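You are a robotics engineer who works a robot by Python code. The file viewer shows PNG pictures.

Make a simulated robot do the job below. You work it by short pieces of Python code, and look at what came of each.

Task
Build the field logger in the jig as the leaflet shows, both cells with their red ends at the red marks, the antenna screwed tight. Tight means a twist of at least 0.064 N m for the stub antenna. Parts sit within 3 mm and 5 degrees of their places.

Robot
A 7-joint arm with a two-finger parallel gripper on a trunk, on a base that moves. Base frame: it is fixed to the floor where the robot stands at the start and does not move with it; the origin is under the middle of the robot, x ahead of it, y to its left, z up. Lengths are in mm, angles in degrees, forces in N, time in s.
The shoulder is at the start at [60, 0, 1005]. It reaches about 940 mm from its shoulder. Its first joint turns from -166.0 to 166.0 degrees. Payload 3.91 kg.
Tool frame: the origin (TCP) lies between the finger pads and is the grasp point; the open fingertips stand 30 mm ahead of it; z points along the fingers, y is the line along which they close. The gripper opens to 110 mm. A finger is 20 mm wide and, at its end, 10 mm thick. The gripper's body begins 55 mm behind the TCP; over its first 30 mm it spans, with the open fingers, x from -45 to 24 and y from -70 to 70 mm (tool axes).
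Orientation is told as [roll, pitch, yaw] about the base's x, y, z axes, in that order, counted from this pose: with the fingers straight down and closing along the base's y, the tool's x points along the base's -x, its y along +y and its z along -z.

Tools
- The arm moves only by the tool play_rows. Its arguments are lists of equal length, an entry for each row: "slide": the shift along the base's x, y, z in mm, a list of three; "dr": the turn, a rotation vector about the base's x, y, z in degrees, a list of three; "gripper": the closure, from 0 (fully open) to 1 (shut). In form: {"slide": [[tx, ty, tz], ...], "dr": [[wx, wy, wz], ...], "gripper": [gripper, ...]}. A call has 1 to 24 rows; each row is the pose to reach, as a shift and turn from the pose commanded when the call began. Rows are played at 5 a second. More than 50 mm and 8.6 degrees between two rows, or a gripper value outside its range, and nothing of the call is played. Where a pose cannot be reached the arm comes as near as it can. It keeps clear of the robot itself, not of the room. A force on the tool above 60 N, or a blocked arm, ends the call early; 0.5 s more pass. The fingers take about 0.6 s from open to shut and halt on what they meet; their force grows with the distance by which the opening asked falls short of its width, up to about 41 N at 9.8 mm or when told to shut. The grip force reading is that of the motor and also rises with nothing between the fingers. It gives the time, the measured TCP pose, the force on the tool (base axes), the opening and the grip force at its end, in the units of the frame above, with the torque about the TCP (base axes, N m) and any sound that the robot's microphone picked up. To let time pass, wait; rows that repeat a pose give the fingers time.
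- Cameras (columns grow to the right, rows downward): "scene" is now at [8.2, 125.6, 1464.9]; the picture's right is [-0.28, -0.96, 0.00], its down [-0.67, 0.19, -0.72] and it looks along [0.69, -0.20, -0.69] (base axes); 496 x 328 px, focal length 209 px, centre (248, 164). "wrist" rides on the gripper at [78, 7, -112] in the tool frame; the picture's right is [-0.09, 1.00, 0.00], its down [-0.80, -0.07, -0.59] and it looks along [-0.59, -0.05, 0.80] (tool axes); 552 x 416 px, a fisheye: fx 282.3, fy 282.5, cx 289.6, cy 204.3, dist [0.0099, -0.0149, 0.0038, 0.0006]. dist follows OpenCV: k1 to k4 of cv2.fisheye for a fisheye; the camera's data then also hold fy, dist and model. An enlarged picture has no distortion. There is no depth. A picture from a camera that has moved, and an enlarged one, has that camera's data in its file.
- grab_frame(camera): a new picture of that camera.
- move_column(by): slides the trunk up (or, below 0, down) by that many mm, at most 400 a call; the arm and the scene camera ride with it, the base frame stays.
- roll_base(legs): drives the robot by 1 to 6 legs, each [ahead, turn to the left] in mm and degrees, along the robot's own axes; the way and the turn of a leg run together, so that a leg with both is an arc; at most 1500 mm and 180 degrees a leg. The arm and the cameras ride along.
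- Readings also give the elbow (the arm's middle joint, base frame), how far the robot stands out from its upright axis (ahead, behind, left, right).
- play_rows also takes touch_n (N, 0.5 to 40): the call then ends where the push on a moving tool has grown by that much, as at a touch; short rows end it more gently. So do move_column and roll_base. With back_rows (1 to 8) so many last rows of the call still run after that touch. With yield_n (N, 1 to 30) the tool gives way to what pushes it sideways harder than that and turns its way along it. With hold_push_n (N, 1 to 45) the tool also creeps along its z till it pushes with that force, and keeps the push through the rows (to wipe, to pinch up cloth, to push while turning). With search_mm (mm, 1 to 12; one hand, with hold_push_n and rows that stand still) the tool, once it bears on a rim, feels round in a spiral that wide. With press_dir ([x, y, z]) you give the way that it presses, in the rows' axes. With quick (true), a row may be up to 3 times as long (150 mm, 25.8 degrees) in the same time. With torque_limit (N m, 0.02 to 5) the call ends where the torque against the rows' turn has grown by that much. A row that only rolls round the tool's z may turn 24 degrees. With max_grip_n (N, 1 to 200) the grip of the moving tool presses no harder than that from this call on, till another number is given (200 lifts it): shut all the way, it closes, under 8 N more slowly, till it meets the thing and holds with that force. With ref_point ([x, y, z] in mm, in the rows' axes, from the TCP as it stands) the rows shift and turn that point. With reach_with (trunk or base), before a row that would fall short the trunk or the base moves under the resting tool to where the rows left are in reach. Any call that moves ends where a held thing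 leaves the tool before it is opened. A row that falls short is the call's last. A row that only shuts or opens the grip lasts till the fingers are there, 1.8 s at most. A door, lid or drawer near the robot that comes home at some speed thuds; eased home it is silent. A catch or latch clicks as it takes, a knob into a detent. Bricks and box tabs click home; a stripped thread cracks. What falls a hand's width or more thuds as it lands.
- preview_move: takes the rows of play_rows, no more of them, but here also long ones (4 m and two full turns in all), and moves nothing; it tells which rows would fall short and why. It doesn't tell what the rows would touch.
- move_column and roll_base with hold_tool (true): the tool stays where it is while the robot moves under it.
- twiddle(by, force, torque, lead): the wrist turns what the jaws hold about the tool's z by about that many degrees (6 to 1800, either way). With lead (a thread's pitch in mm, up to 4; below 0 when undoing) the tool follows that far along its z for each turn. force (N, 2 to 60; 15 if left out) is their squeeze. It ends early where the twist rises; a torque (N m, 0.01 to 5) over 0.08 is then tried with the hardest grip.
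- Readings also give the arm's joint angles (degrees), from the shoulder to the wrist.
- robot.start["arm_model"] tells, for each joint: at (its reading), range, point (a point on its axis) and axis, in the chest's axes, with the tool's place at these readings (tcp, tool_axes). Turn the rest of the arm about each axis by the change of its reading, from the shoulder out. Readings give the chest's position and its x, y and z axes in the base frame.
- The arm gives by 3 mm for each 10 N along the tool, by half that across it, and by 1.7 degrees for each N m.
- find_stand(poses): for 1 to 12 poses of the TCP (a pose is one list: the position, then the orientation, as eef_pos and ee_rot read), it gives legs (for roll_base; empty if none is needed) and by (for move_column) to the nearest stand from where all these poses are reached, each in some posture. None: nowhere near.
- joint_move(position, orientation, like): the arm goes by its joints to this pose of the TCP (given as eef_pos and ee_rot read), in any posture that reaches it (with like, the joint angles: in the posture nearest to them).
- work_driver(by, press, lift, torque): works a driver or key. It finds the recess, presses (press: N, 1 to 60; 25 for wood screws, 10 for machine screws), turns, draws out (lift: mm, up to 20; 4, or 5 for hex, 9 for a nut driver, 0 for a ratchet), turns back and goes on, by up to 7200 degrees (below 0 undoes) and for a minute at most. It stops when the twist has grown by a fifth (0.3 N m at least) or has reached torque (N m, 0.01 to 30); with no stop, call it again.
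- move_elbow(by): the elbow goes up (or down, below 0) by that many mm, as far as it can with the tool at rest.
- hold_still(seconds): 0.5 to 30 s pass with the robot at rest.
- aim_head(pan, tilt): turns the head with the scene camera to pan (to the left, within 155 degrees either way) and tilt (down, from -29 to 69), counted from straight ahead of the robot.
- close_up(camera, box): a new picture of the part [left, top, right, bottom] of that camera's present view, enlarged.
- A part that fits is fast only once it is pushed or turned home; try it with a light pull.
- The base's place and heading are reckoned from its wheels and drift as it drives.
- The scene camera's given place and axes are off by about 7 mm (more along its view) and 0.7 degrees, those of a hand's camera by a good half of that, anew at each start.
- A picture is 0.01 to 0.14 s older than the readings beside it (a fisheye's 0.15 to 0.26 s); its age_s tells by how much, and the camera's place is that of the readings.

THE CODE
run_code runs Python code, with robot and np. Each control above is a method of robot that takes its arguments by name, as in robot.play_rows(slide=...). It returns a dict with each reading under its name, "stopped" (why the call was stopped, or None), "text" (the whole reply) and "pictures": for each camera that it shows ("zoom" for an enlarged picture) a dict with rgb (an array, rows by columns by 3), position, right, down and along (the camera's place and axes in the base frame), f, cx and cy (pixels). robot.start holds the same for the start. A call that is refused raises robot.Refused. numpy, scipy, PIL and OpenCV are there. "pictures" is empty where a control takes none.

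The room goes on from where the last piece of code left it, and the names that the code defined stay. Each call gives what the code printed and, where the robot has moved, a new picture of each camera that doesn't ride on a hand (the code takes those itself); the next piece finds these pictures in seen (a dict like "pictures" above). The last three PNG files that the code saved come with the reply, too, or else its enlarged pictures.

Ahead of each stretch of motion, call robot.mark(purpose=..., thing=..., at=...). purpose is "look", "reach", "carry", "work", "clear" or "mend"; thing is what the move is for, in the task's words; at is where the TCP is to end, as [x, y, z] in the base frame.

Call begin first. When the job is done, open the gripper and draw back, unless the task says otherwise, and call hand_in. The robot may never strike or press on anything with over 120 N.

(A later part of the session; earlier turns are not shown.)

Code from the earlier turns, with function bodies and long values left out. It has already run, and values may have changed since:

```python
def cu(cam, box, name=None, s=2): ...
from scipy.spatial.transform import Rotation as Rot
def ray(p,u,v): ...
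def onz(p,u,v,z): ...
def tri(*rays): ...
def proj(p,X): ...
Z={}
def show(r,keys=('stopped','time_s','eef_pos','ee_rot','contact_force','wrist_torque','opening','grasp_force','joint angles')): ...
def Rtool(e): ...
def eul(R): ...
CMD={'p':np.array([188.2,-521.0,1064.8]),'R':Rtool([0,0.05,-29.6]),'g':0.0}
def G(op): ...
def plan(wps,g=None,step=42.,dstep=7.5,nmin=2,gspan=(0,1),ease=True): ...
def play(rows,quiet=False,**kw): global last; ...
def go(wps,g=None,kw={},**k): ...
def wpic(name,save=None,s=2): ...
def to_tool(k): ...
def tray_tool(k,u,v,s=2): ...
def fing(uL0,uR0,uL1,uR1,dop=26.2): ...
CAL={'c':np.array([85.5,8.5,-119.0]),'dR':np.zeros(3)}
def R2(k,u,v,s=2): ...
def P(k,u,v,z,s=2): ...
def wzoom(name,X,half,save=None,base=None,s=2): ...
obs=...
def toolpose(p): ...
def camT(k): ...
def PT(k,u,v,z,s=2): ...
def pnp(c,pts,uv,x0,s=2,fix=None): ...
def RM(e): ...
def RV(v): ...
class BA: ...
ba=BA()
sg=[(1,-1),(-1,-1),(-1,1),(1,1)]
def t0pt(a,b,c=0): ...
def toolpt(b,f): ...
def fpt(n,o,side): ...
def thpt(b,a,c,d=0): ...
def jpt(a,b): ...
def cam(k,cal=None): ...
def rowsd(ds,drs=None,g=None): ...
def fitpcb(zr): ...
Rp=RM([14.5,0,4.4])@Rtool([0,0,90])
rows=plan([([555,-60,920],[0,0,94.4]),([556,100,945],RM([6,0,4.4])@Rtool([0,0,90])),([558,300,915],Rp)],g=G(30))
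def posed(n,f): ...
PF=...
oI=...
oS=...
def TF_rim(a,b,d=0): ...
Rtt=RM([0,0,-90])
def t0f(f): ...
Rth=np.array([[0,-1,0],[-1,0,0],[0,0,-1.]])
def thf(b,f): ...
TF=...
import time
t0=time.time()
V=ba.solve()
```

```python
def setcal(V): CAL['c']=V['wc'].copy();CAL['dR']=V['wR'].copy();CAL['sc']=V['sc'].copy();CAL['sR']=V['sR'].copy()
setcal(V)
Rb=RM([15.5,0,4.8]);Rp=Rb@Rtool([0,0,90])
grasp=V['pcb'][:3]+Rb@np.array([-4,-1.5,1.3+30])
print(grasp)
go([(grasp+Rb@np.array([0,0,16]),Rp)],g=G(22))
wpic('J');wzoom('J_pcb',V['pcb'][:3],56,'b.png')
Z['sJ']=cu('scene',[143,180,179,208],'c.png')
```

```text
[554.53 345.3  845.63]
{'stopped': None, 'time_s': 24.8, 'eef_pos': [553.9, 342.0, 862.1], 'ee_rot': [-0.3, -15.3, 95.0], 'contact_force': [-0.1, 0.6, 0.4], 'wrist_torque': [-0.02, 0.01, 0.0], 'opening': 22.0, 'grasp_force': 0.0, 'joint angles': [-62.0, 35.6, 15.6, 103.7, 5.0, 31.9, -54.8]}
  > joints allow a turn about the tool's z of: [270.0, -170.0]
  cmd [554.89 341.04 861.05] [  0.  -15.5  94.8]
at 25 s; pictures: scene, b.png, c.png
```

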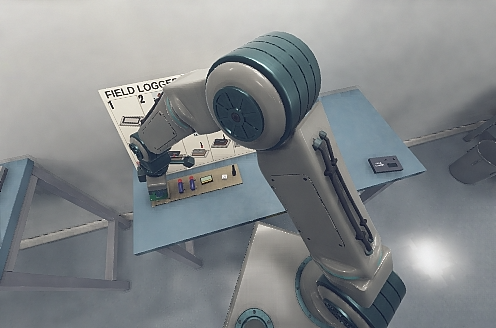

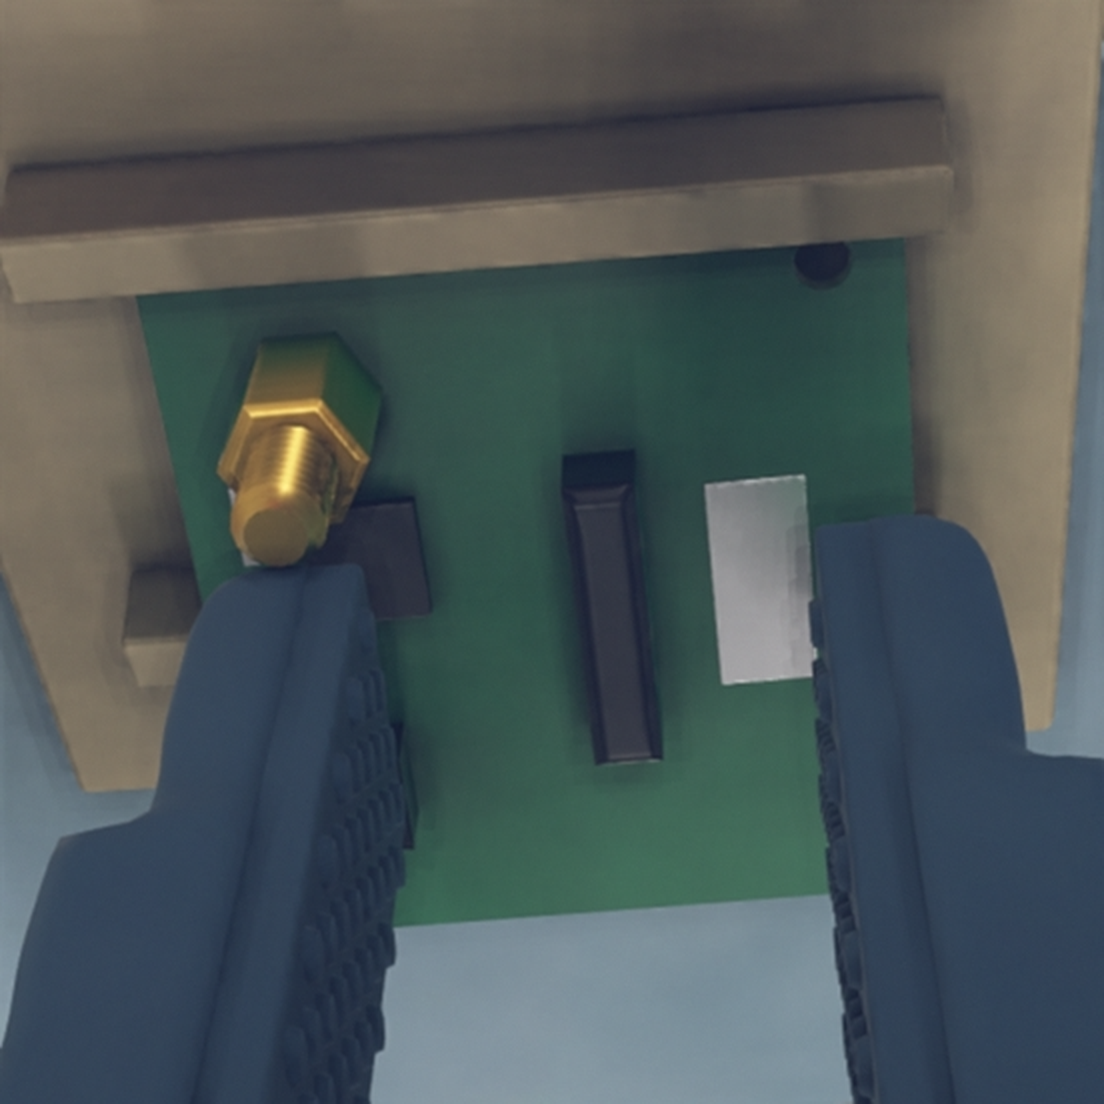

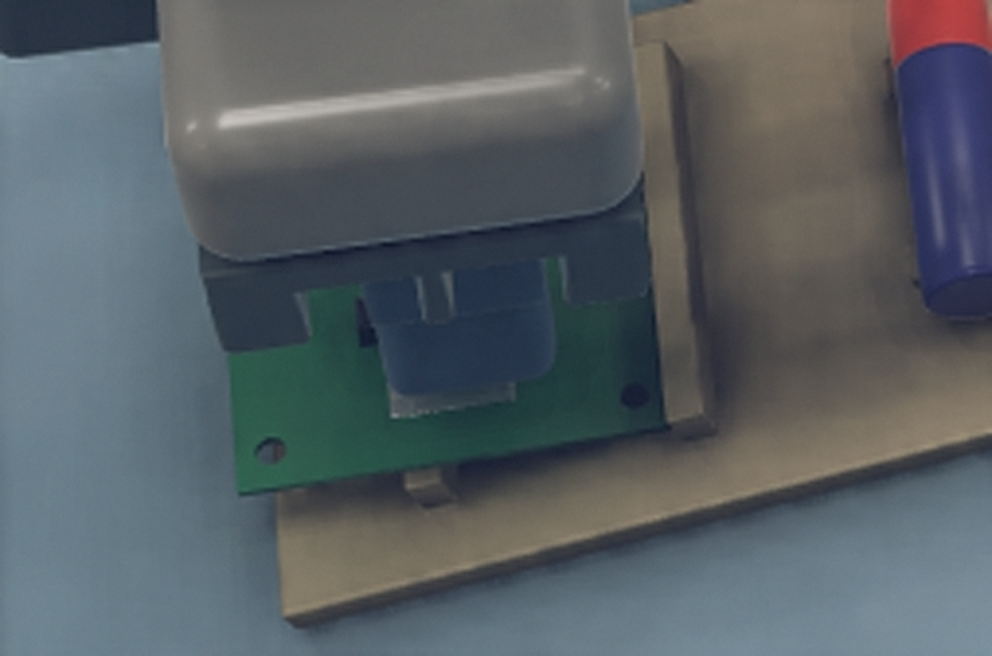

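```python
oJ={'h_r':(822,259),'lab_fr':(704,485),'lab_nr':(805,475),'lab_fl':(721,685),'hd_frb':(563,456),'hd_nrb':(634,450),'hd_flt':(595,765),'hd_nlt':(662,759),'hd_frt':(563,490),'hd_nrt':(635,484),'sma':(273,536),'chip_nr':(414,498),'chip_nl':(432,613),'sm_nlb':(414,848)}
for n,uv in oJ.items(): ba.add('J_pcb',posed('pcb',PF[n]),uv,2,n)
ba.par('o22',[22],0.1);ba.par('o30',[29.7],0.2)
for k,o,side,n,uv in [('J_pcb','o22',-1,'fn',(303,565)),('J_pcb','o22',1,'fn',(868,518)),('J_pcb','o22',-1,'fc',(362,564)),('J_pcb','o22',1,'fc',(815,526)),('I_pcb','o30',-1,'fn',(247,604)),('I_pcb','o30',1,'fn',(795,561))]:
    ba.add(k,toolpt(Z[k]['base'],fpt(n,o,side)),uv,2.0,n)
# hole spacing equals pin spacing
ba.extra.append(lambda V:[(2*V['hole'][1]-(V['pin'][2]-V['pin'][1]))/0.1])
V=ba.solve(only=['wc','wR','pcb','pd','hole','hd','pin','tdim','v_J','v_I','sma','fn','fc']);setcal(V)
t,R=ba.tool(V,'J');Rb=RM(V['pcb'][3:])
tgt=V['pcb'][:3]+Rb@np.array([V['hd'][0],-1.5,1.3+30]);print('shift',tgt-t,'in tool',R.T@(tgt-t),'rot',np.degrees(Rot.from_matrix(Rb@Rtool([0,0,90])@R.T).as_rotvec()))
```

```text
cost 200.9 n 394
wc [  86.19   10.67 -118.47] +- [0.4  0.3  0.45]
wR [ 0.55 -0.34  0.38] +- [0.09 0.1  0.05]
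tdim [99.09 57.46 13.89] +- [0.19 0.12 0.24]
fn [9.74 4.75] +- [0.23 0.14]
fc [9.54 1.36] +- [0.24 0.15]
pcb [557.81 355.35 817.33  15.64  -0.84   5.01] +- [0.38 0.93 0.88 0.4  0.34 0.19]
pd [50.17 54.39] +- [0.34 0.36]
hole [-19.87  22.91] +- [0.18 0.09]
hd [-3.97 -0.08  4.84 21.67  5.18] +- [0.15 0.11 0.07 0.13 0.17]
sma [ 15.23 -16.89  20.41] +- [0.24 0.23 0.45]
v_I [-0.1   0.91  0.24  0.02  0.   -0.02] +- [0.34 0.46 0.28 0.05 0.05 0.07]
pin [-19.93 -41.39   4.47  -0.71] +- [0.09 0.2  0.25 0.4 ]
v_J [-0.04 -0.6  -0.28 -0.01  0.    0.03] +- [0.35 0.45 0.29 0.05 0.05 0.08]
  big s1_tray rim [220. 138.] [-3.9  -0.62]
  big J_pcb sm_nlb [414. 848.] [  3.37 -31.54]
  big J_pcb fn [303. 565.] [7.87 0.07]
shift [ -1.08   4.9  -14.09] in tool [-1.11  0.71 14.9 ] rot [ 0.52 -0.57  0.04]
at 25 s; pictures: none, as the robot has not moved
```

```python
for i,o in enumerate(ba.obs):
    if o[0]=='J_pcb' and o[4]=='sm_nlb': ba.obs[i]=(o[0],posed('pcb',PF['sm_nlt']),o[2],o[3],'sm_nlt')
D=[(110.2,'f0a',(543,209),'f0b',(405,222)),(83.8,'B_fL',(653,347),'B_fR',(428,363)),(57.1,'D_fL',(489,361),'D_fR',(527,354)),(29.5,'I_pcb',(247,604),'I_pcb',(795,561)),(22,'J_pcb',(303,565),'J_pcb',(868,518))]
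for op,kl,l,kr,r_ in D:
    a=PT(kl,*l,30);b=PT(kr,*r_,30);print(op,a,b,(b[1]-a[1]-op)/2,(a[1]+b[1])/2)
D=[(110.2,'f0a',(602,207),'f0b',(343,230)),(83.8,'B_fL',(714,345),'B_fR',(364,371)),(29.5,'I_pcb',(298,604),'I_pcb',(746,568)),(22,'J_pcb',(362,564),'J_pcb',(815,526))]
for op,kl,l,kr,r_ in D:
    a=PT(kl,*l,30);b=PT(kr,*r_,30);print(op,a,b,(b[1]-a[1]-op)/2,(a[1]+b[1])/2)
V=ba.solve(only=['wc','wR','pcb','pd','hole','hd','pin','tdim','v_J','v_I','sma','fn','fc','o57']);setcal(V)
t,R=ba.tool(V,'J');Rb=RM(V['pcb'][3:])
tgt=V['pcb'][:3]+Rb@np.array([V['hd'][0],-1.5,1.3+30]);print('shift',tgt-t,'in tool',R.T@(tgt-t),'rot',np.degrees(Rot.from_matrix(Rb@Rtool([0,0,90])@R.T).as_rotvec()))
```

```text
110.2 [  9.75 -59.83  30.  ] [ 9.69 59.89 30.  ] 4.757350764348281 0.02917047124978467
83.8 [  9.75 -46.7   30.  ] [ 9.71 46.72 30.  ] 4.80858487744937 0.0065225748497113045
57.1 [  9.7  -33.05  30.  ] [ 9.72 32.97 30.  ] 4.459500395376434 -0.036792903412660394
29.5 [  9.84 -19.33  30.  ] [ 9.68 19.36 30.  ] 4.595697535822701 0.01641137019134753
22 [  9.79 -17.96  30.  ] [ 9.83 17.67 30.  ] 6.81794338491925 -0.14521741358998597
110.2 [  9.56 -56.27  30.  ] [ 9.5  56.36 30.  ] 1.2159339796270743 0.046661040967336476
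83.8 [  9.56 -43.24  30.  ] [ 9.55 43.26 30.  ] 1.3511503137959622 0.013795905425325827
29.5 [  9.51 -15.73  30.  ] [ 9.45 15.94 30.  ] 1.084025646809172 0.10284491724671518
22 [  9.52 -14.24  30.  ] [ 9.58 14.36 30.  ] 3.298410065869959 0.06110275071484139
cost 164.1 n 394
wc [  86.18   10.66 -118.45] +- [0.4  0.3  0.45]
wR [ 0.55 -0.35  0.38] +- [0.09 0.1  0.05]
tdim [99.14 57.49 13.89] +- [0.19 0.12 0.24]
fn [9.72 4.75] +- [0.24 0.14]
fc [9.52 1.36] +- [0.24 0.14]
o57 [56.8] +- [0.15]
pcb [557.87 355.92 816.69  15.59  -0.61   5.12] +- [0.38 0.94 0.87 0.4  0.33 0.19]
pd [50.31 54.57] +- [0.34 0.36]
hole [-19.97  22.95] +- [0.18 0.09]
hd [-4.02 -0.05  4.85 21.73  5.24] +- [0.15 0.11 0.08 0.13 0.17]
sma [ 15.17 -16.92  20.52] +- [0.24 0.23 0.45]
v_I [-0.05  1.07  0.09  0.01  0.01 -0.02] +- [0.34 0.48 0.27 0.05 0.05 0.07]
pin [-19.94 -41.41   4.51  -0.76] +- [0.09 0.2  0.25 0.4 ]
v_J [-0.   -0.72 -0.12  0.   -0.01  0.02] +- [0.35 0.48 0.27 0.05 0.05 0.07]
  big s1_tray rim [220. 138.] [-3.86 -0.66]
  big J_pcb fn [303. 565.] [7.89 0.05]
shift [ -0.97   5.61 -14.87] in tool [-1.58  0.55 15.83] rot [ 0.44 -0.34  0.15]
at 25 s; pictures: none, as the robot has not moved
```

```python
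wpic('J2');p=wzoom('J2_pcb',[293,172],56,'b.png');print(p['age_s'],Z['J_pcb']['age_s'],Z['J']['age_s'],p['cx'],p['cy'],p['f'],Z['J_pcb']['cx'],Z['J_pcb']['cy'],Z['J_pcb']['f'], Z['J2']['position'],Z['J']['position'])
print(robot.grab_frame(camera='wrist')['text'])
```

```text
0.183 0.183 0.183 258.6 436.5 1327.1 309.2 491.0 1315.3 [558.6 235.8 947.5] [558.6 235.8 947.5]
taken
at 25 s; pictures: b.png
```

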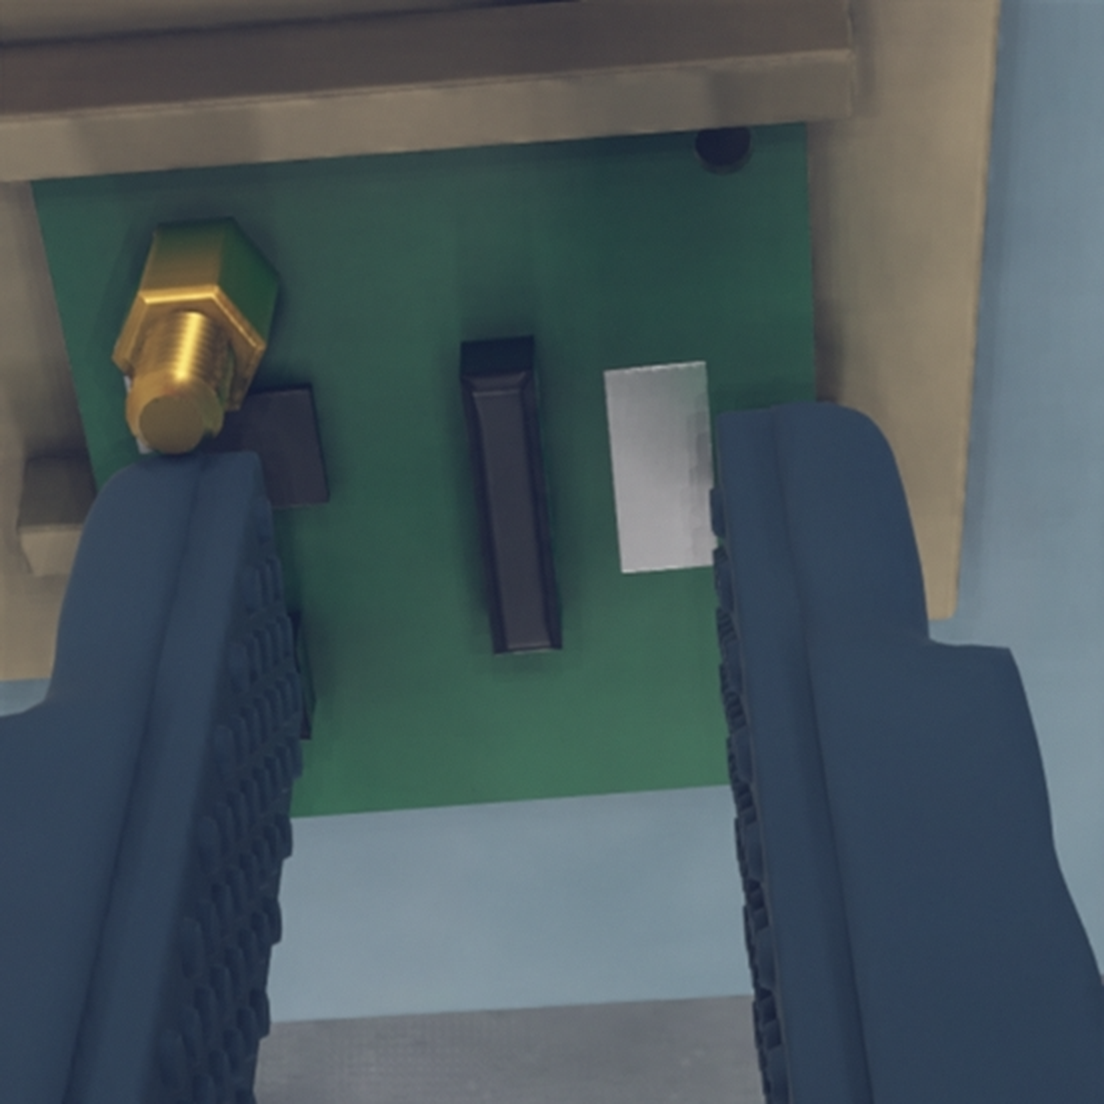

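```python
ba.P['o22'][2][:]=10;ba.P['o30'][2][:]=0.6
ba.P['v_C'][2][:3]=[0.6,0.6,1.2];ba.P['v_H'][2][:3]=[0.6,0.6,2.0];ba.P['v_B'][2][:3]=[0.7,0.6,0.5]
V=ba.solve(only=['wc','wR','pcb','pd','hole','hd','pin','post','tdim','v_J','v_I','v_C','v_H','sma','fn','fc','o57','o22','o30','tj','jig','t0','th']);setcal(V)
t,R=ba.tool(V,'J');Rb=RM(V['pcb'][3:])
tgt=V['pcb'][:3]+Rb@np.array([V['hd'][0],-1.5,1.3+30]);print('shift',tgt-t,'in tool',R.T@(tgt-t),'rot',np.degrees(Rot.from_matrix(Rb@Rtool([0,0,90])@R.T).as_rotvec()))
```

```text
cost 62.8 n 394
wc [  85.73   10.56 -117.12] +- [0.4  0.29 0.44]
wR [ 0.54 -0.37  0.38] +- [0.09 0.11 0.05]
tdim [99.15 57.48 13.92] +- [0.19 0.12 0.24]
t0 [ 739.59 -474.18  814.8    -3.73] +- [0.49 0.34 0.66 0.08]
th [-2.8   0.13 25.9   0.36 -0.01  0.29] +- [0.35 0.08 0.51 0.3  0.21 0.09]
jig [ 554.66 -106.75  813.67    4.24] +- [0.27 0.41 0.57 0.06]
v_C [ 0.08 -0.09  0.69  0.01  0.   -0.02] +- [0.35 0.34 0.45 0.05 0.05 0.07]
fn [9.87 4.26] +- [0.23 0.13]
fc [9.67 0.83] +- [0.23 0.14]
o57 [57.01] +- [0.11]
pcb [557.82 356.46 815.72  15.57  -0.64   5.11] +- [0.39 0.93 0.85 0.4  0.33 0.19]
pd [50.28 54.51] +- [0.34 0.36]
hole [-19.95  22.95] +- [0.18 0.09]
hd [-4.02 -0.06  4.84 21.71  5.23] +- [0.15 0.11 0.07 0.13 0.17]
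sma [ 15.17 -16.92  20.47] +- [0.24 0.23 0.45]
v_I [-0.12  0.89  0.06  0.01  0.01 -0.02] +- [0.34 0.48 0.27 0.05 0.05 0.07]
tj [ 554.52 -107.05  826.63   -0.     -0.      4.32] +- [0.28 0.45 0.69 0.05 0.05 0.12]
v_H [-0.68  0.27 -0.74  0.01  0.01  0.01] +- [0.27 0.27 0.34 0.05 0.05 0.06]
pin [-19.94 -41.39   4.52  -0.81] +- [0.09 0.2  0.25 0.4 ]
post [ 19.96 -41.42   4.34  -4.7 ] +- [0.12 0.18 0.24 0.39]
v_J [-0.07 -0.89 -0.14 -0.   -0.01  0.02] +- [0.35 0.49 0.27 0.05 0.05 0.08]
o22 [26.74] +- [0.23]
o30 [29.82] +- [0.25]
shift [ -0.97   6.34 -15.83] in tool [-2.03  0.48 16.95] rot [ 0.42 -0.36  0.14]
at 25 s; pictures: none, as the robot has not moved
```

```python
lat=R@np.array([-1.9,0.48,0]);dz=R[:,2]
dr=np.array([0.3,-0.3,0.0])
zs=[2,5,8,11,13.5,15.5,16.8,16.8]
r=play(rowsd([lat*min(1,(i+1)/2)+dz*z for i,z in enumerate(zs)],[dr]*len(zs),g=[G(10)]*len(zs)),touch_n=3)
wpic('K');wzoom('K_pcb',[290,160],56,'b.png')
```

```text
{'stopped': None, 'time_s': 26.6, 'eef_pos': [555.2, 347.2, 844.5], 'ee_rot': [-0.3, -15.6, 95.0], 'contact_force': [0.3, 0.5, 0.5], 'wrist_torque': [0.01, 0.02, -0.02], 'opening': 9.9, 'grasp_force': 0.1, 'joint angles': [-62.4, 37.7, 15.7, 103.3, 4.8, 29.7, -54.7]}
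  > joints allow a turn about the tool's z of: [270.0, -170.0]
  cmd [553.93 347.21 845.33] [ -0.34 -15.77  94.89]
at 27 s; pictures: scene, b.png
```

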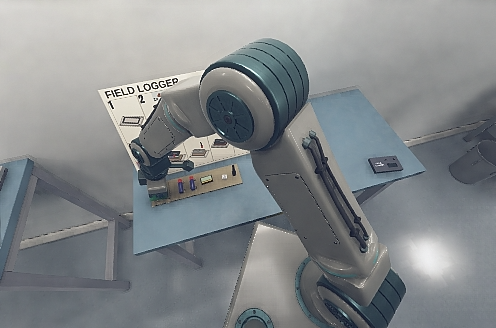

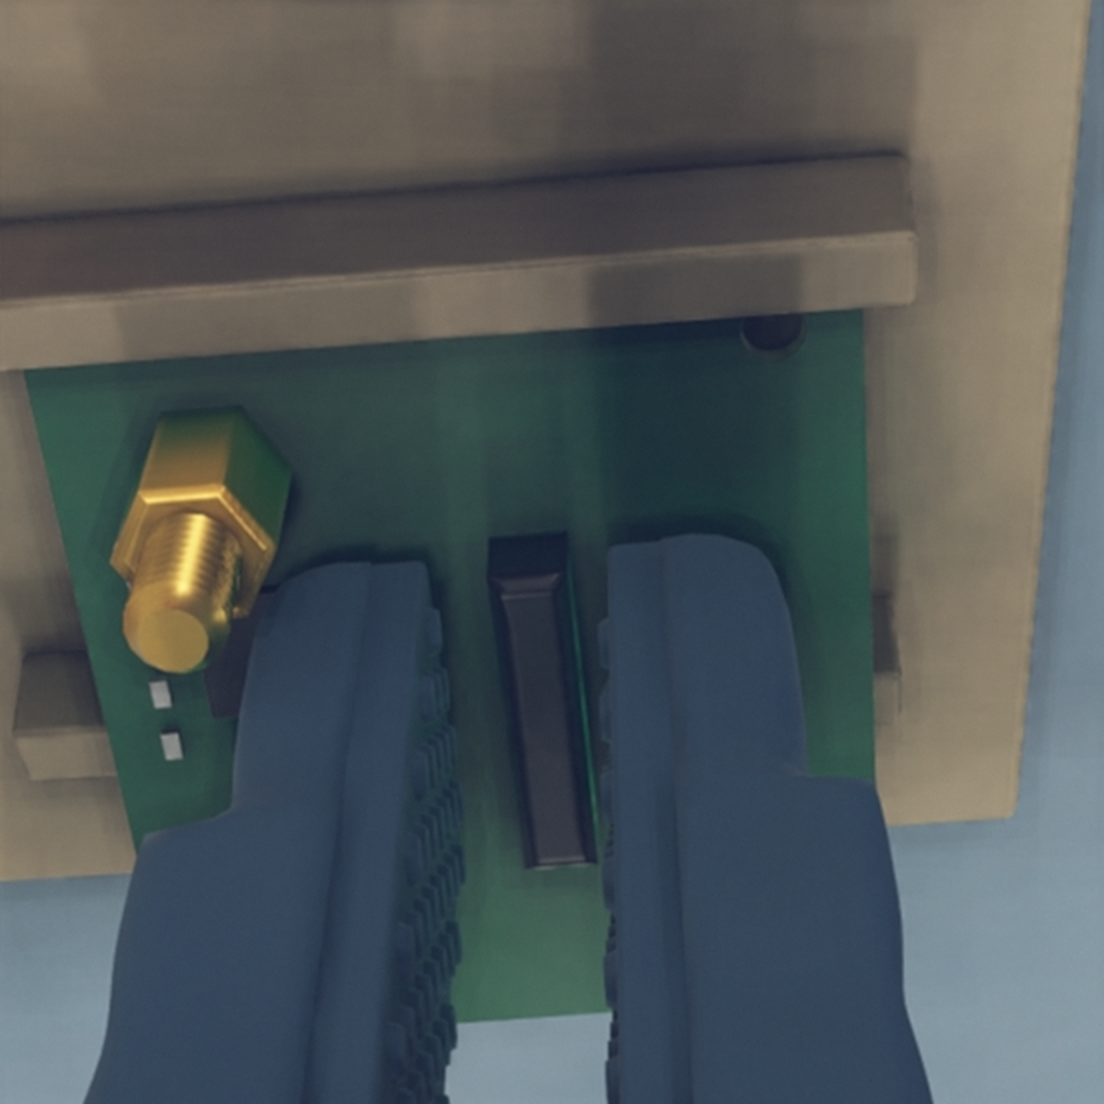

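```python
def pcbfit(k,o,x0=None,fix=None,c=None):
    pts=[np.array(PF[n](V),float) for n in o];uv=list(o.values())
    # board frame -> tool frame start guess: board x = -tool y, board y = -tool x, board z = -tool z
    pts=[Rth@p for p in pts]
    return pnp(c or camT(k),pts,uv,x0 if x0 is not None else [0,-4,31,0,0,0],fix=fix)
oK={'h_r':(773,329),'hd_frb':(488,539),'hd_nrb':(567,533),'hd_flt':(525,869),'hd_nlt':(596,863),'hd_frt':(488,580),'hd_nrt':(568,574),'sma':(173,641),'w2':(160,694),'w3':(171,745),'chip_fl':(212,717)}
print(pcbfit('K_pcb',oK)); print(pcbfit('K_pcb',oK,fix=[3,4]))
print(pcbfit('J_pcb',{k:v for k,v in oJ.items() if k!='sm_nlb'}))
```

```text
(array([-1.11, -3.26, 32.2 ,  0.44,  0.55, -0.02]), array([ 0.4,  2.9,  1.8, -0.5, -0.5, -1.1, -0.8, -0.5,  1. , -0.2,  0.3,
       -1.2, -1. , -2. , -0.6,  0.4, -0.4,  0.8, -0.3,  1.3,  0.1,  0.1]))
(array([-1.25, -3.24, 32.31,  0.  ,  0.  , -0.14]), array([-0.1,  3.3,  2.1, -0. , -0.3, -0.5, -0.7,  0.7,  1.1,  1.2, -0.1,
       -1.5, -1.5, -2.1, -2.9, -3.2,  0.8,  0.8,  0.9,  1.6,  1.2,  0.3]))
(array([-3.74, -3.72, 48.18,  0.3 , -0.28, -0.17]), array([ 0.7,  2.3,  0.3, -0.9, -0.1,  0.2,  0.6, -0.9,  0.5, -0.6, -0. ,
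       -0.9,  0.4,  0.1,  0.8,  0.6, -1.1, -0.4, -0.9, -0.8,  0.4, -0.3,
       -0.9,  0.8, -0.6,  0.7]))
at 27 s; pictures: none, as the robot has not moved
```

```python
d=CMD['R']@np.array([0,0.6,0.9])
play(rowsd([d]*5,g=[G(10),G(10),G(10),1,1]))
robot.mark(purpose='carry',thing='circuit board',at=[552,-127,855])
p0=CMD['p'].copy()
go([(p0+[0,1.5,6],None),(p0+[0,2,30],None)],step=14)
wpic('L');wzoom('L_pcb',[288,168],62,'b.png')
```

```text
{'stopped': None, 'time_s': 27.9, 'eef_pos': [552.4, 347.9, 843.9], 'ee_rot': [-0.4, -15.7, 95.0], 'contact_force': [-0.2, -0.3, 0.4], 'wrist_torque': [-0.01, -0.02, 0.0], 'opening': 3.6, 'grasp_force': 41.5, 'joint angles': [-62.4, 37.6, 15.7, 103.6, 4.8, 29.5, -54.6]}
  > mean force: [0.04, -0.13, 0.2]
  > joints allow a turn about the tool's z of: [270.0, -170.0]
  cmd [553.32 347.41 844.47] [ -0.34 -15.77  94.89]
{'stopped': None, 'time_s': 29.2, 'eef_pos': [554.2, 349.2, 874.0], 'ee_rot': [-0.3, -15.7, 95.1], 'contact_force': [0.3, 0.1, 0.4], 'wrist_torque': [0.0, 0.0, 0.02], 'opening': 3.6, 'grasp_force': 40.8, 'joint angles': [-62.3, 34.8, 16.1, 102.5, 4.9, 33.3, -53.8]}
  > joints allow a turn about the tool's z of: [270.0, -170.0]
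  cmd [553.32 349.41 874.47] [ -0.34 -15.77  94.89]
at 29 s; pictures: scene, b.png
```

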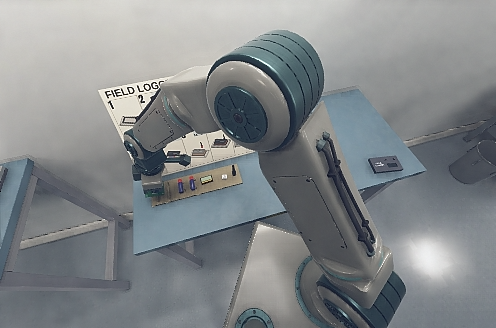

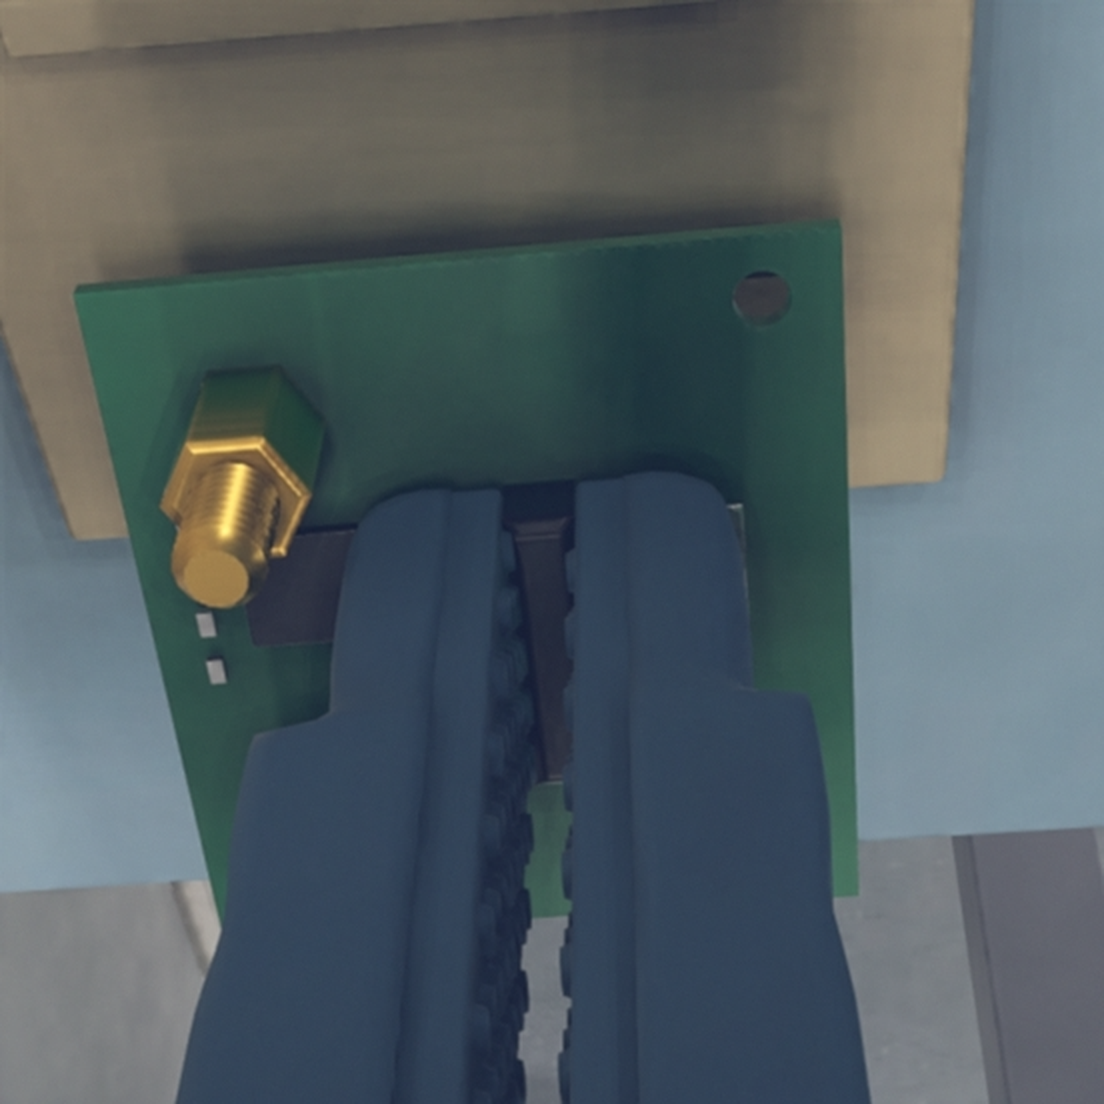

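```python
oL={'h_r':(762,298),'c_fr':(74,294),'c_nr':(841,229),'c_nl':(858,895),'sma':(215,579),'w2':(206,626),'w3':(216,671),'chip_fl':(254,646),'lab_nr':(742,505)}
xh,e=pcbfit('L_pcb',oL);print(xh,e)
def tool_for(xh,Xobj,Robj):
    """tool pose that puts held object (pose xh in tool, model axes via Rth) at Xobj,Robj"""
    Rot_=RM(xh[3:])@Rth; Rt=Robj@Rot_.T
    return Xobj-Rt@xh[:3],Rt
Rtj=RM([0,0,V['tj'][5]]);Xp=V['tj'][:3]+Rtj@np.array([0,-18.43,-3.1])
tt,Rt=tool_for(xh,Xp,Rtj);print(tt,eul(Rt))
go([([554,300,925],RM([11,0,4.6])@Rtool([0,0,90])),([553,100,935],RM([4,0,4.4])@Rtool([0,0,90])),(tt+[0,25,55],Rt),(tt+[0,0,15],Rt)])
r=robot.hold_still(seconds=0.5);last=r;show(r)
wpic('M');wzoom('M_all',[286,150],110,'a.png');wzoom('M_z',[288,140],62,'b.png')
Z['sM']=cu('scene',[270,148,324,190],'c.png')
```

```text
[-1.26 -3.85 30.56  0.17  0.39  0.08] [ 1.   0.5  0.2  2.3 -0.4 -0.3 -0.6 -0.3 -0.7 -1.  -0.3 -1.  -0.2  0.7
 -0.7 -0.6  1.7 -0.3]
[ 552.28 -127.18  854.09] [ 0.17 -0.39 94.4 ]
{'stopped': None, 'time_s': 32.7, 'eef_pos': [551.2, -127.8, 869.4], 'ee_rot': [0.2, -0.5, 94.5], 'contact_force': [-0.2, 0.2, -1.3], 'wrist_torque': [0.05, -0.04, -0.01], 'opening': 3.6, 'grasp_force': 41.4, 'joint angles': [-22.3, 17.6, -2.9, 131.3, 2.4, 31.2, -106.7]}
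  > joints allow a turn about the tool's z of: [340.0, -130.0]
  cmd [ 552.28 -127.18  869.09] [ 0.17 -0.39 94.4 ]
{'stopped': None, 'time_s': 33.2, 'eef_pos': [551.5, -127.5, 869.4], 'ee_rot': [0.1, -0.5, 94.5], 'contact_force': [-0.1, 0.1, -1.1], 'wrist_torque': [0.02, 0.01, 0.04], 'opening': 3.6, 'grasp_force': 40.7, 'joint angles': [-22.4, 17.6, -2.9, 131.3, 2.4, 31.3, -106.6]}
  > mean force: [-0.1, -0.17, -0.24]
at 33 s; pictures: scene, a.png, b.png, c.png
```

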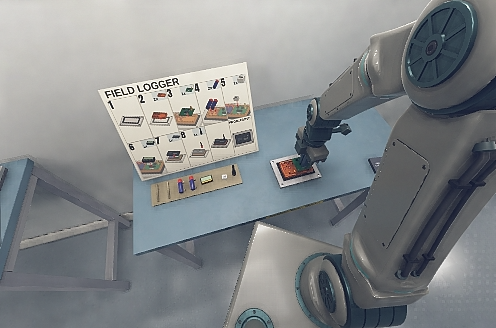

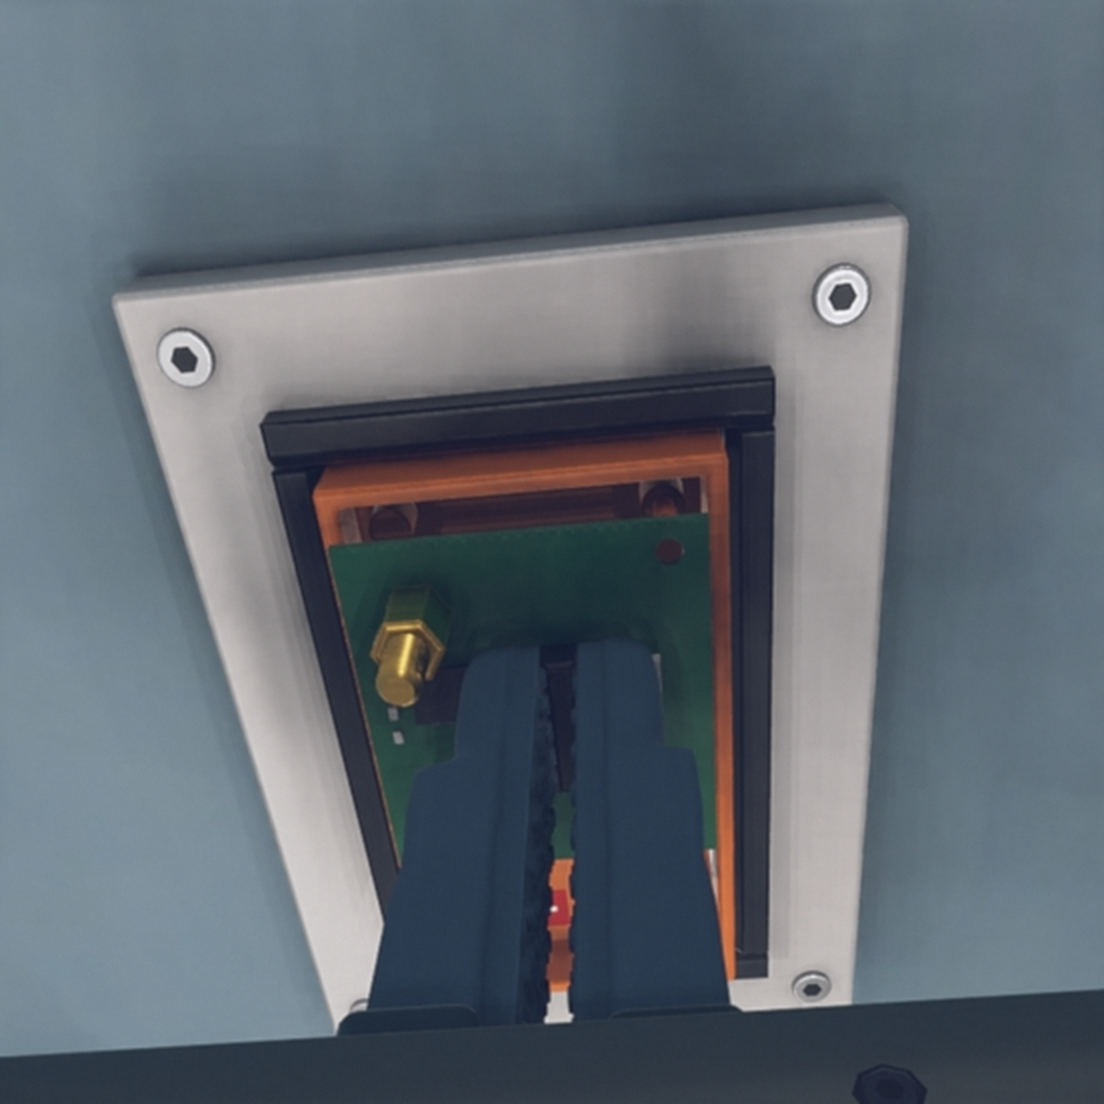

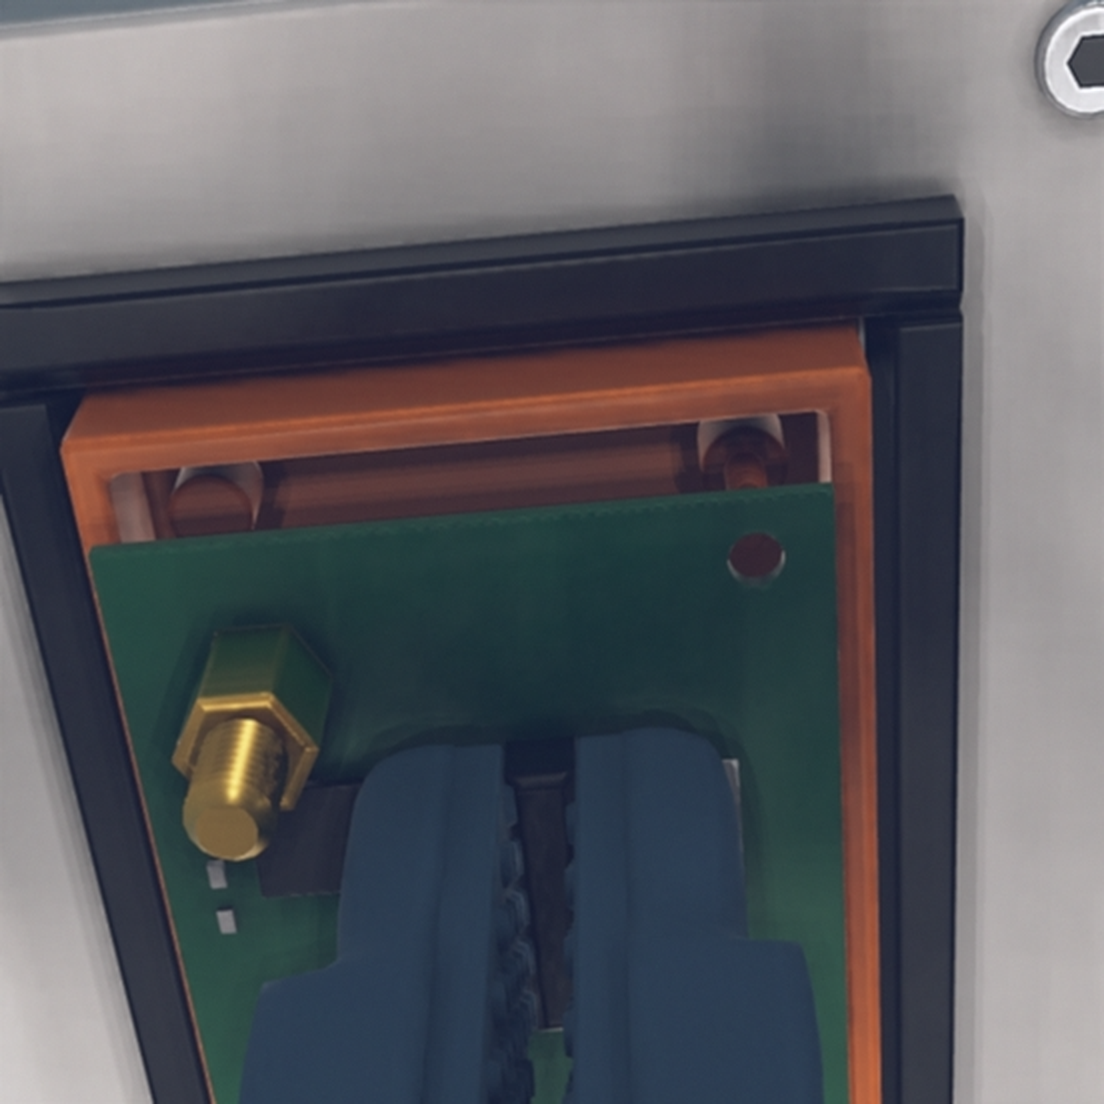

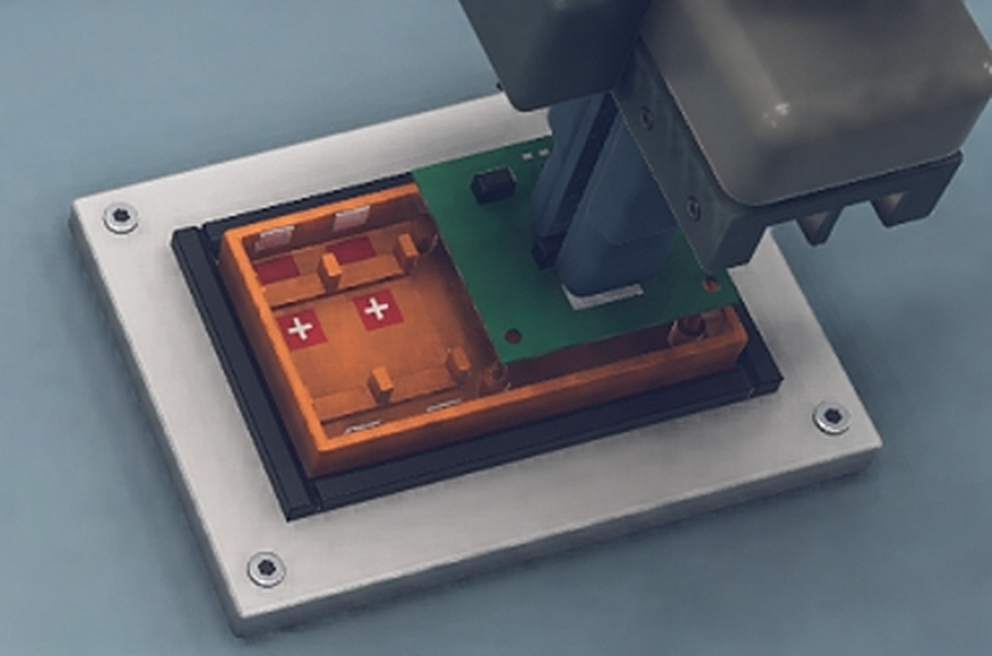

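```python
ba.par('ph',xh)
def phf(b,f,n='ph'): return toolpt(b,lambda V:V[n][:3]+RM(V[n][3:])@Rth@np.array(f(V),float))
for n,uv in oK.items(): ba.add('K_pcb',posed('pcb',PF[n]),uv,2,n)
for n,uv in oL.items(): ba.add('L_pcb',phf('L',PF[n]),uv,2,n)
for n,uv in {'h_r':(756,560),'c_fr':(88,557),'c_nr':(833,492),'sma':(227,833),'w2':(217,875),'w3':(226,921),'chip_fl':(263,897),'lab_nr':(737,759)}.items(): ba.add('M_z',phf('M',PF[n]),uv,2,n)
for n,uv in {'h_l':(513,336),'h_r':(711,286),'c_fl':(412,170),'c_nl':(504,361),'lab_nl':(574,309),'lab_nr':(643,293),'w3':(528,156),'w2':(545,152)}.items(): ba.add('sM',phf('M',PF[n]),uv,1.5,n)
for (a,b),uv in (((1,-1),(184,359)),((-1,-1),(842,296)),((-1,1),(812,989))): ba.add('M_all',jpt(a,b),uv,1.0,'screw')
for (a,b),uv in (((-1,1),(266,568)),((1,1),(120,215)),((-1,-1),(833,415))): ba.add('sM',jpt(a,b),uv,1.0,'screw')
for (a,b),uv in (((1,-1),(60,446)),((-1,-1),(871,373))): ba.add('M_z',posed('tj',TF_rim(a,b)),uv,2.5,'rim')
ba.add('M_all',posed('tj',TF_rim(-1,1)),(736,979),1.5,'rim')
for (a,b),uv in (((1,1),(223,231)),((-1,1),(318,452)),((-1,-1),(748,338))): ba.add('sM',posed('tj',TF_rim(a,b)),uv,2,'rim')
for n,uv in {'plus1':(377,309),'plus2':(300,329)}.items(): ba.add('sM',posed('tj',TF[n]),uv,1.5,n)
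ba.add('M_z',posed('tj',TF['post1']),(210,514),3,'post1')
V=ba.solve(only=['wc','wR','pd','hole','hd','pin','post','tdim','v_M','v_sM','sma','tj','jig','ph','sm']);setcal(V)
for h,p in(('h_r','pin1'),('h_l','pin2')):
    a=phf('M',PF[h])(V);b=posed('tj',TF[p])(V);print(h,a,b,b-a)
t,R=ba.tool(V,'M');print(Rot.from_matrix(R@RM(V['ph'][3:])@Rth).as_euler('xyz',degrees=True))
```

```text
cost 80.6 n 496
wc [  85.76   10.49 -117.11] +- [0.38 0.27 0.43]
wR [ 0.53 -0.4   0.36] +- [0.08 0.1  0.05]
tdim [99.27 57.56 13.95] +- [0.16 0.11 0.24]
jig [ 554.68 -106.49  813.36    4.27] +- [0.23 0.39 0.54 0.05]
pd [50.46 54.65] +- [0.15 0.16]
hole [-19.96  22.98] +- [0.1  0.07]
hd [-4.   -0.03  4.86 21.67  5.28] +- [0.08 0.08 0.06 0.1  0.14]
sm [14.92 13.01  4.87  7.81  5.17] +- [0.09 0.1  0.1  0.11 0.19]
sma [ 15.08 -16.88  20.71] +- [0.16 0.2  0.38]
tj [ 554.49 -106.79  826.33   -0.01   -0.      4.39] +- [0.24 0.4  0.56 0.05 0.05 0.09]
pin [-19.96 -41.45   4.52  -0.81] +- [0.09 0.19 0.23 0.39]
post [ 20.   -41.5    4.35  -4.73] +- [0.11 0.18 0.24 0.38]
ph [-1.55 -3.89 30.99  0.07  0.25  0.07] +- [0.35 0.08 0.52 0.29 0.31 0.12]
v_M [-0.35 -0.27  0.13  0.01  0.01 -0.04] +- [0.24 0.25 0.23 0.05 0.05 0.06]
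v_sM [ 0.11 -0.01 -0.13  0.    0.   -0.  ] +- [0.49 0.5  0.38 0.03 0.03 0.06]
h_r [ 537.91 -150.05  838.61] [ 537.76 -149.64  825.52] [ -0.15   0.41 -13.09]
h_l [ 534.39 -104.23  838.72] [ 534.24 -103.8   825.51] [ -0.14   0.43 -13.21]
[ 0.13 -0.08  4.4 ]
at 33 s; pictures: none, as the robot has not moved
```

```python
lat=np.array([-0.15,0.42,0])
zs=[2,5,8,10,11.2,12.4,13.6,14.6,15.6,16.6,17.6,18.6]
zM=CMD['p'][2]
r=play(rowsd([lat+[0,0,-z] for z in zs]),touch_n=6)
print('went',zM-r['eef_pos'][2])
wpic('N');wzoom('N_z',[288,140],62,'b.png')
Z['sN']=cu('scene',[270,148,324,190],'c.png')
```

```text
(CMD reset to the reading)
{'stopped': "stopped in row 12: the force on the tool changed by as much as was asked; the commanded pose now lies on the row's line, as far along as the tool got", 'time_s': 36.0, 'eef_pos': [551.1, -126.3, 854.4], 'ee_rot': [0.1, -0.4, 94.5], 'contact_force': [0.1, 0.3, 1.1], 'wrist_torque': [-0.01, -0.02, 0.04], 'opening': 3.6, 'grasp_force': 40.8, 'joint angles': [-22.2, 19.7, -2.6, 131.8, 2.5, 28.6, -106.6]}
  > joints allow a turn about the tool's z of: [340.0, -130.0]
  > stopped in row 12: the force on the tool changed by as much as was asked; the commanded pose now lies on the row's line, as far along as the tool got
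  cmd [ 551.1 -126.3  854.4] [ 0.17 -0.39 94.4 ]
went 14.693154380061515
at 36 s; pictures: scene, b.png, c.png
```

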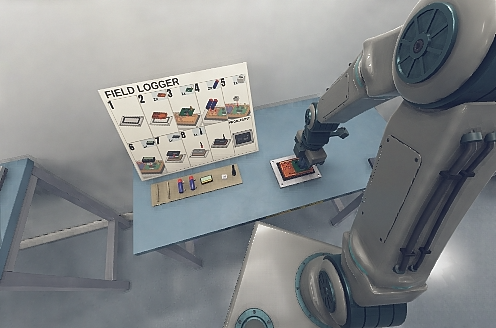

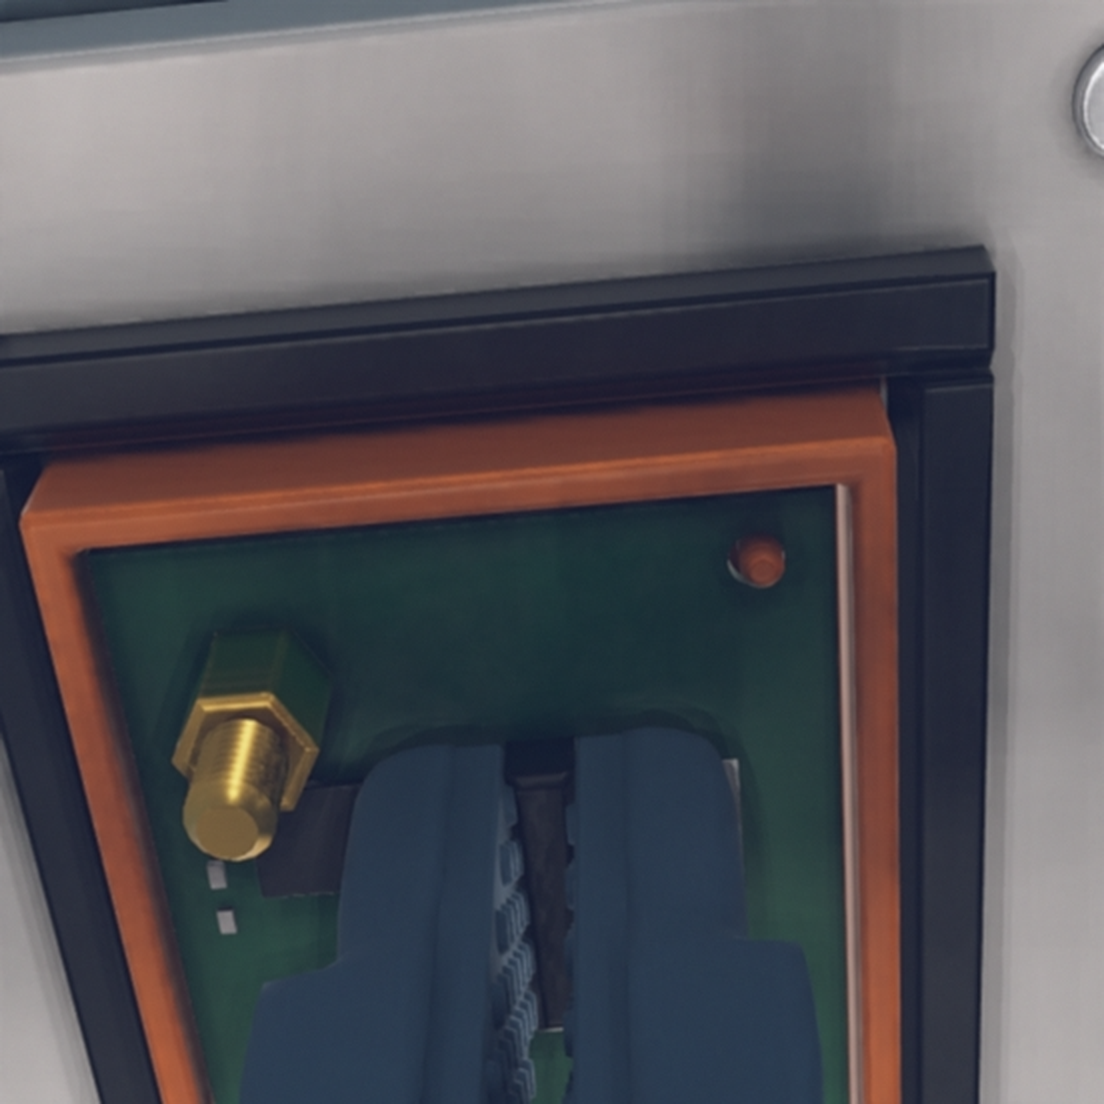

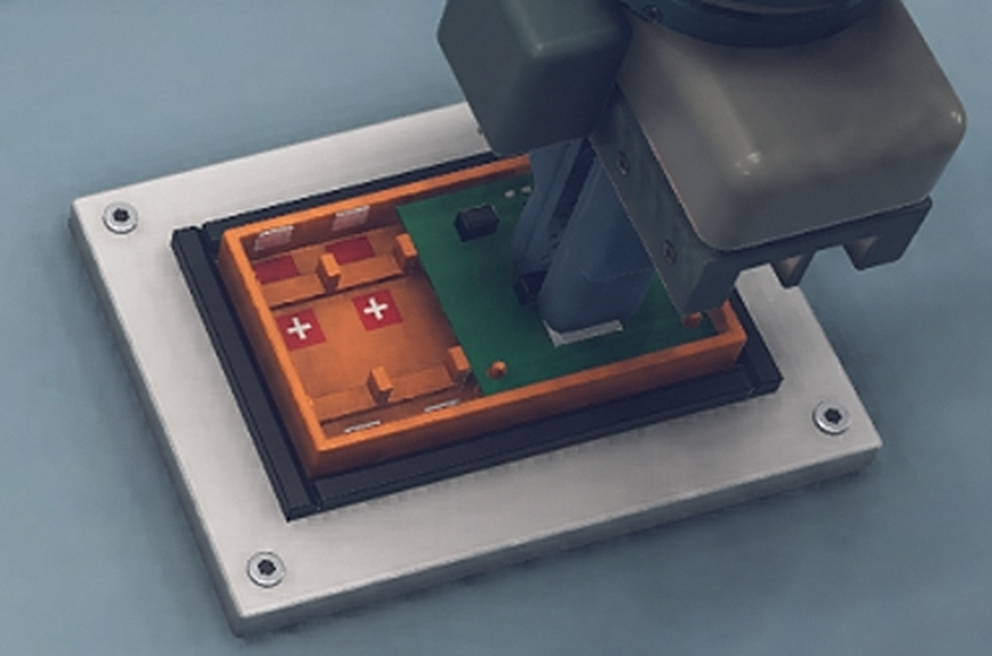

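```python
robot.mark(purpose='work',thing='circuit board',at=[552,-127,853])
r=play(rowsd([[0,0,-z] for z in (1.5,3,4.2,4.2,4.2)]))
wpic('O');wzoom('O_z',[288,140],62,'b.png')
```

```text
{'stopped': None, 'time_s': 37.0, 'eef_pos': [551.3, -126.3, 854.3], 'ee_rot': [0.2, -0.4, 94.4], 'contact_force': [-2.6, 0.3, 11.9], 'wrist_torque': [-0.03, 0.04, -0.02], 'opening': 3.6, 'grasp_force': 41.1, 'joint angles': [-22.1, 19.9, -2.5, 131.6, 2.5, 28.7, -106.5]}
  > mean force: [-3.08, 0.6, 12.12]
  > joints allow a turn about the tool's z of: [340.0, -130.0]
  cmd [ 551.1 -126.3  850.2] [ 0.17 -0.39 94.4 ]
at 37 s; pictures: scene, b.png
```

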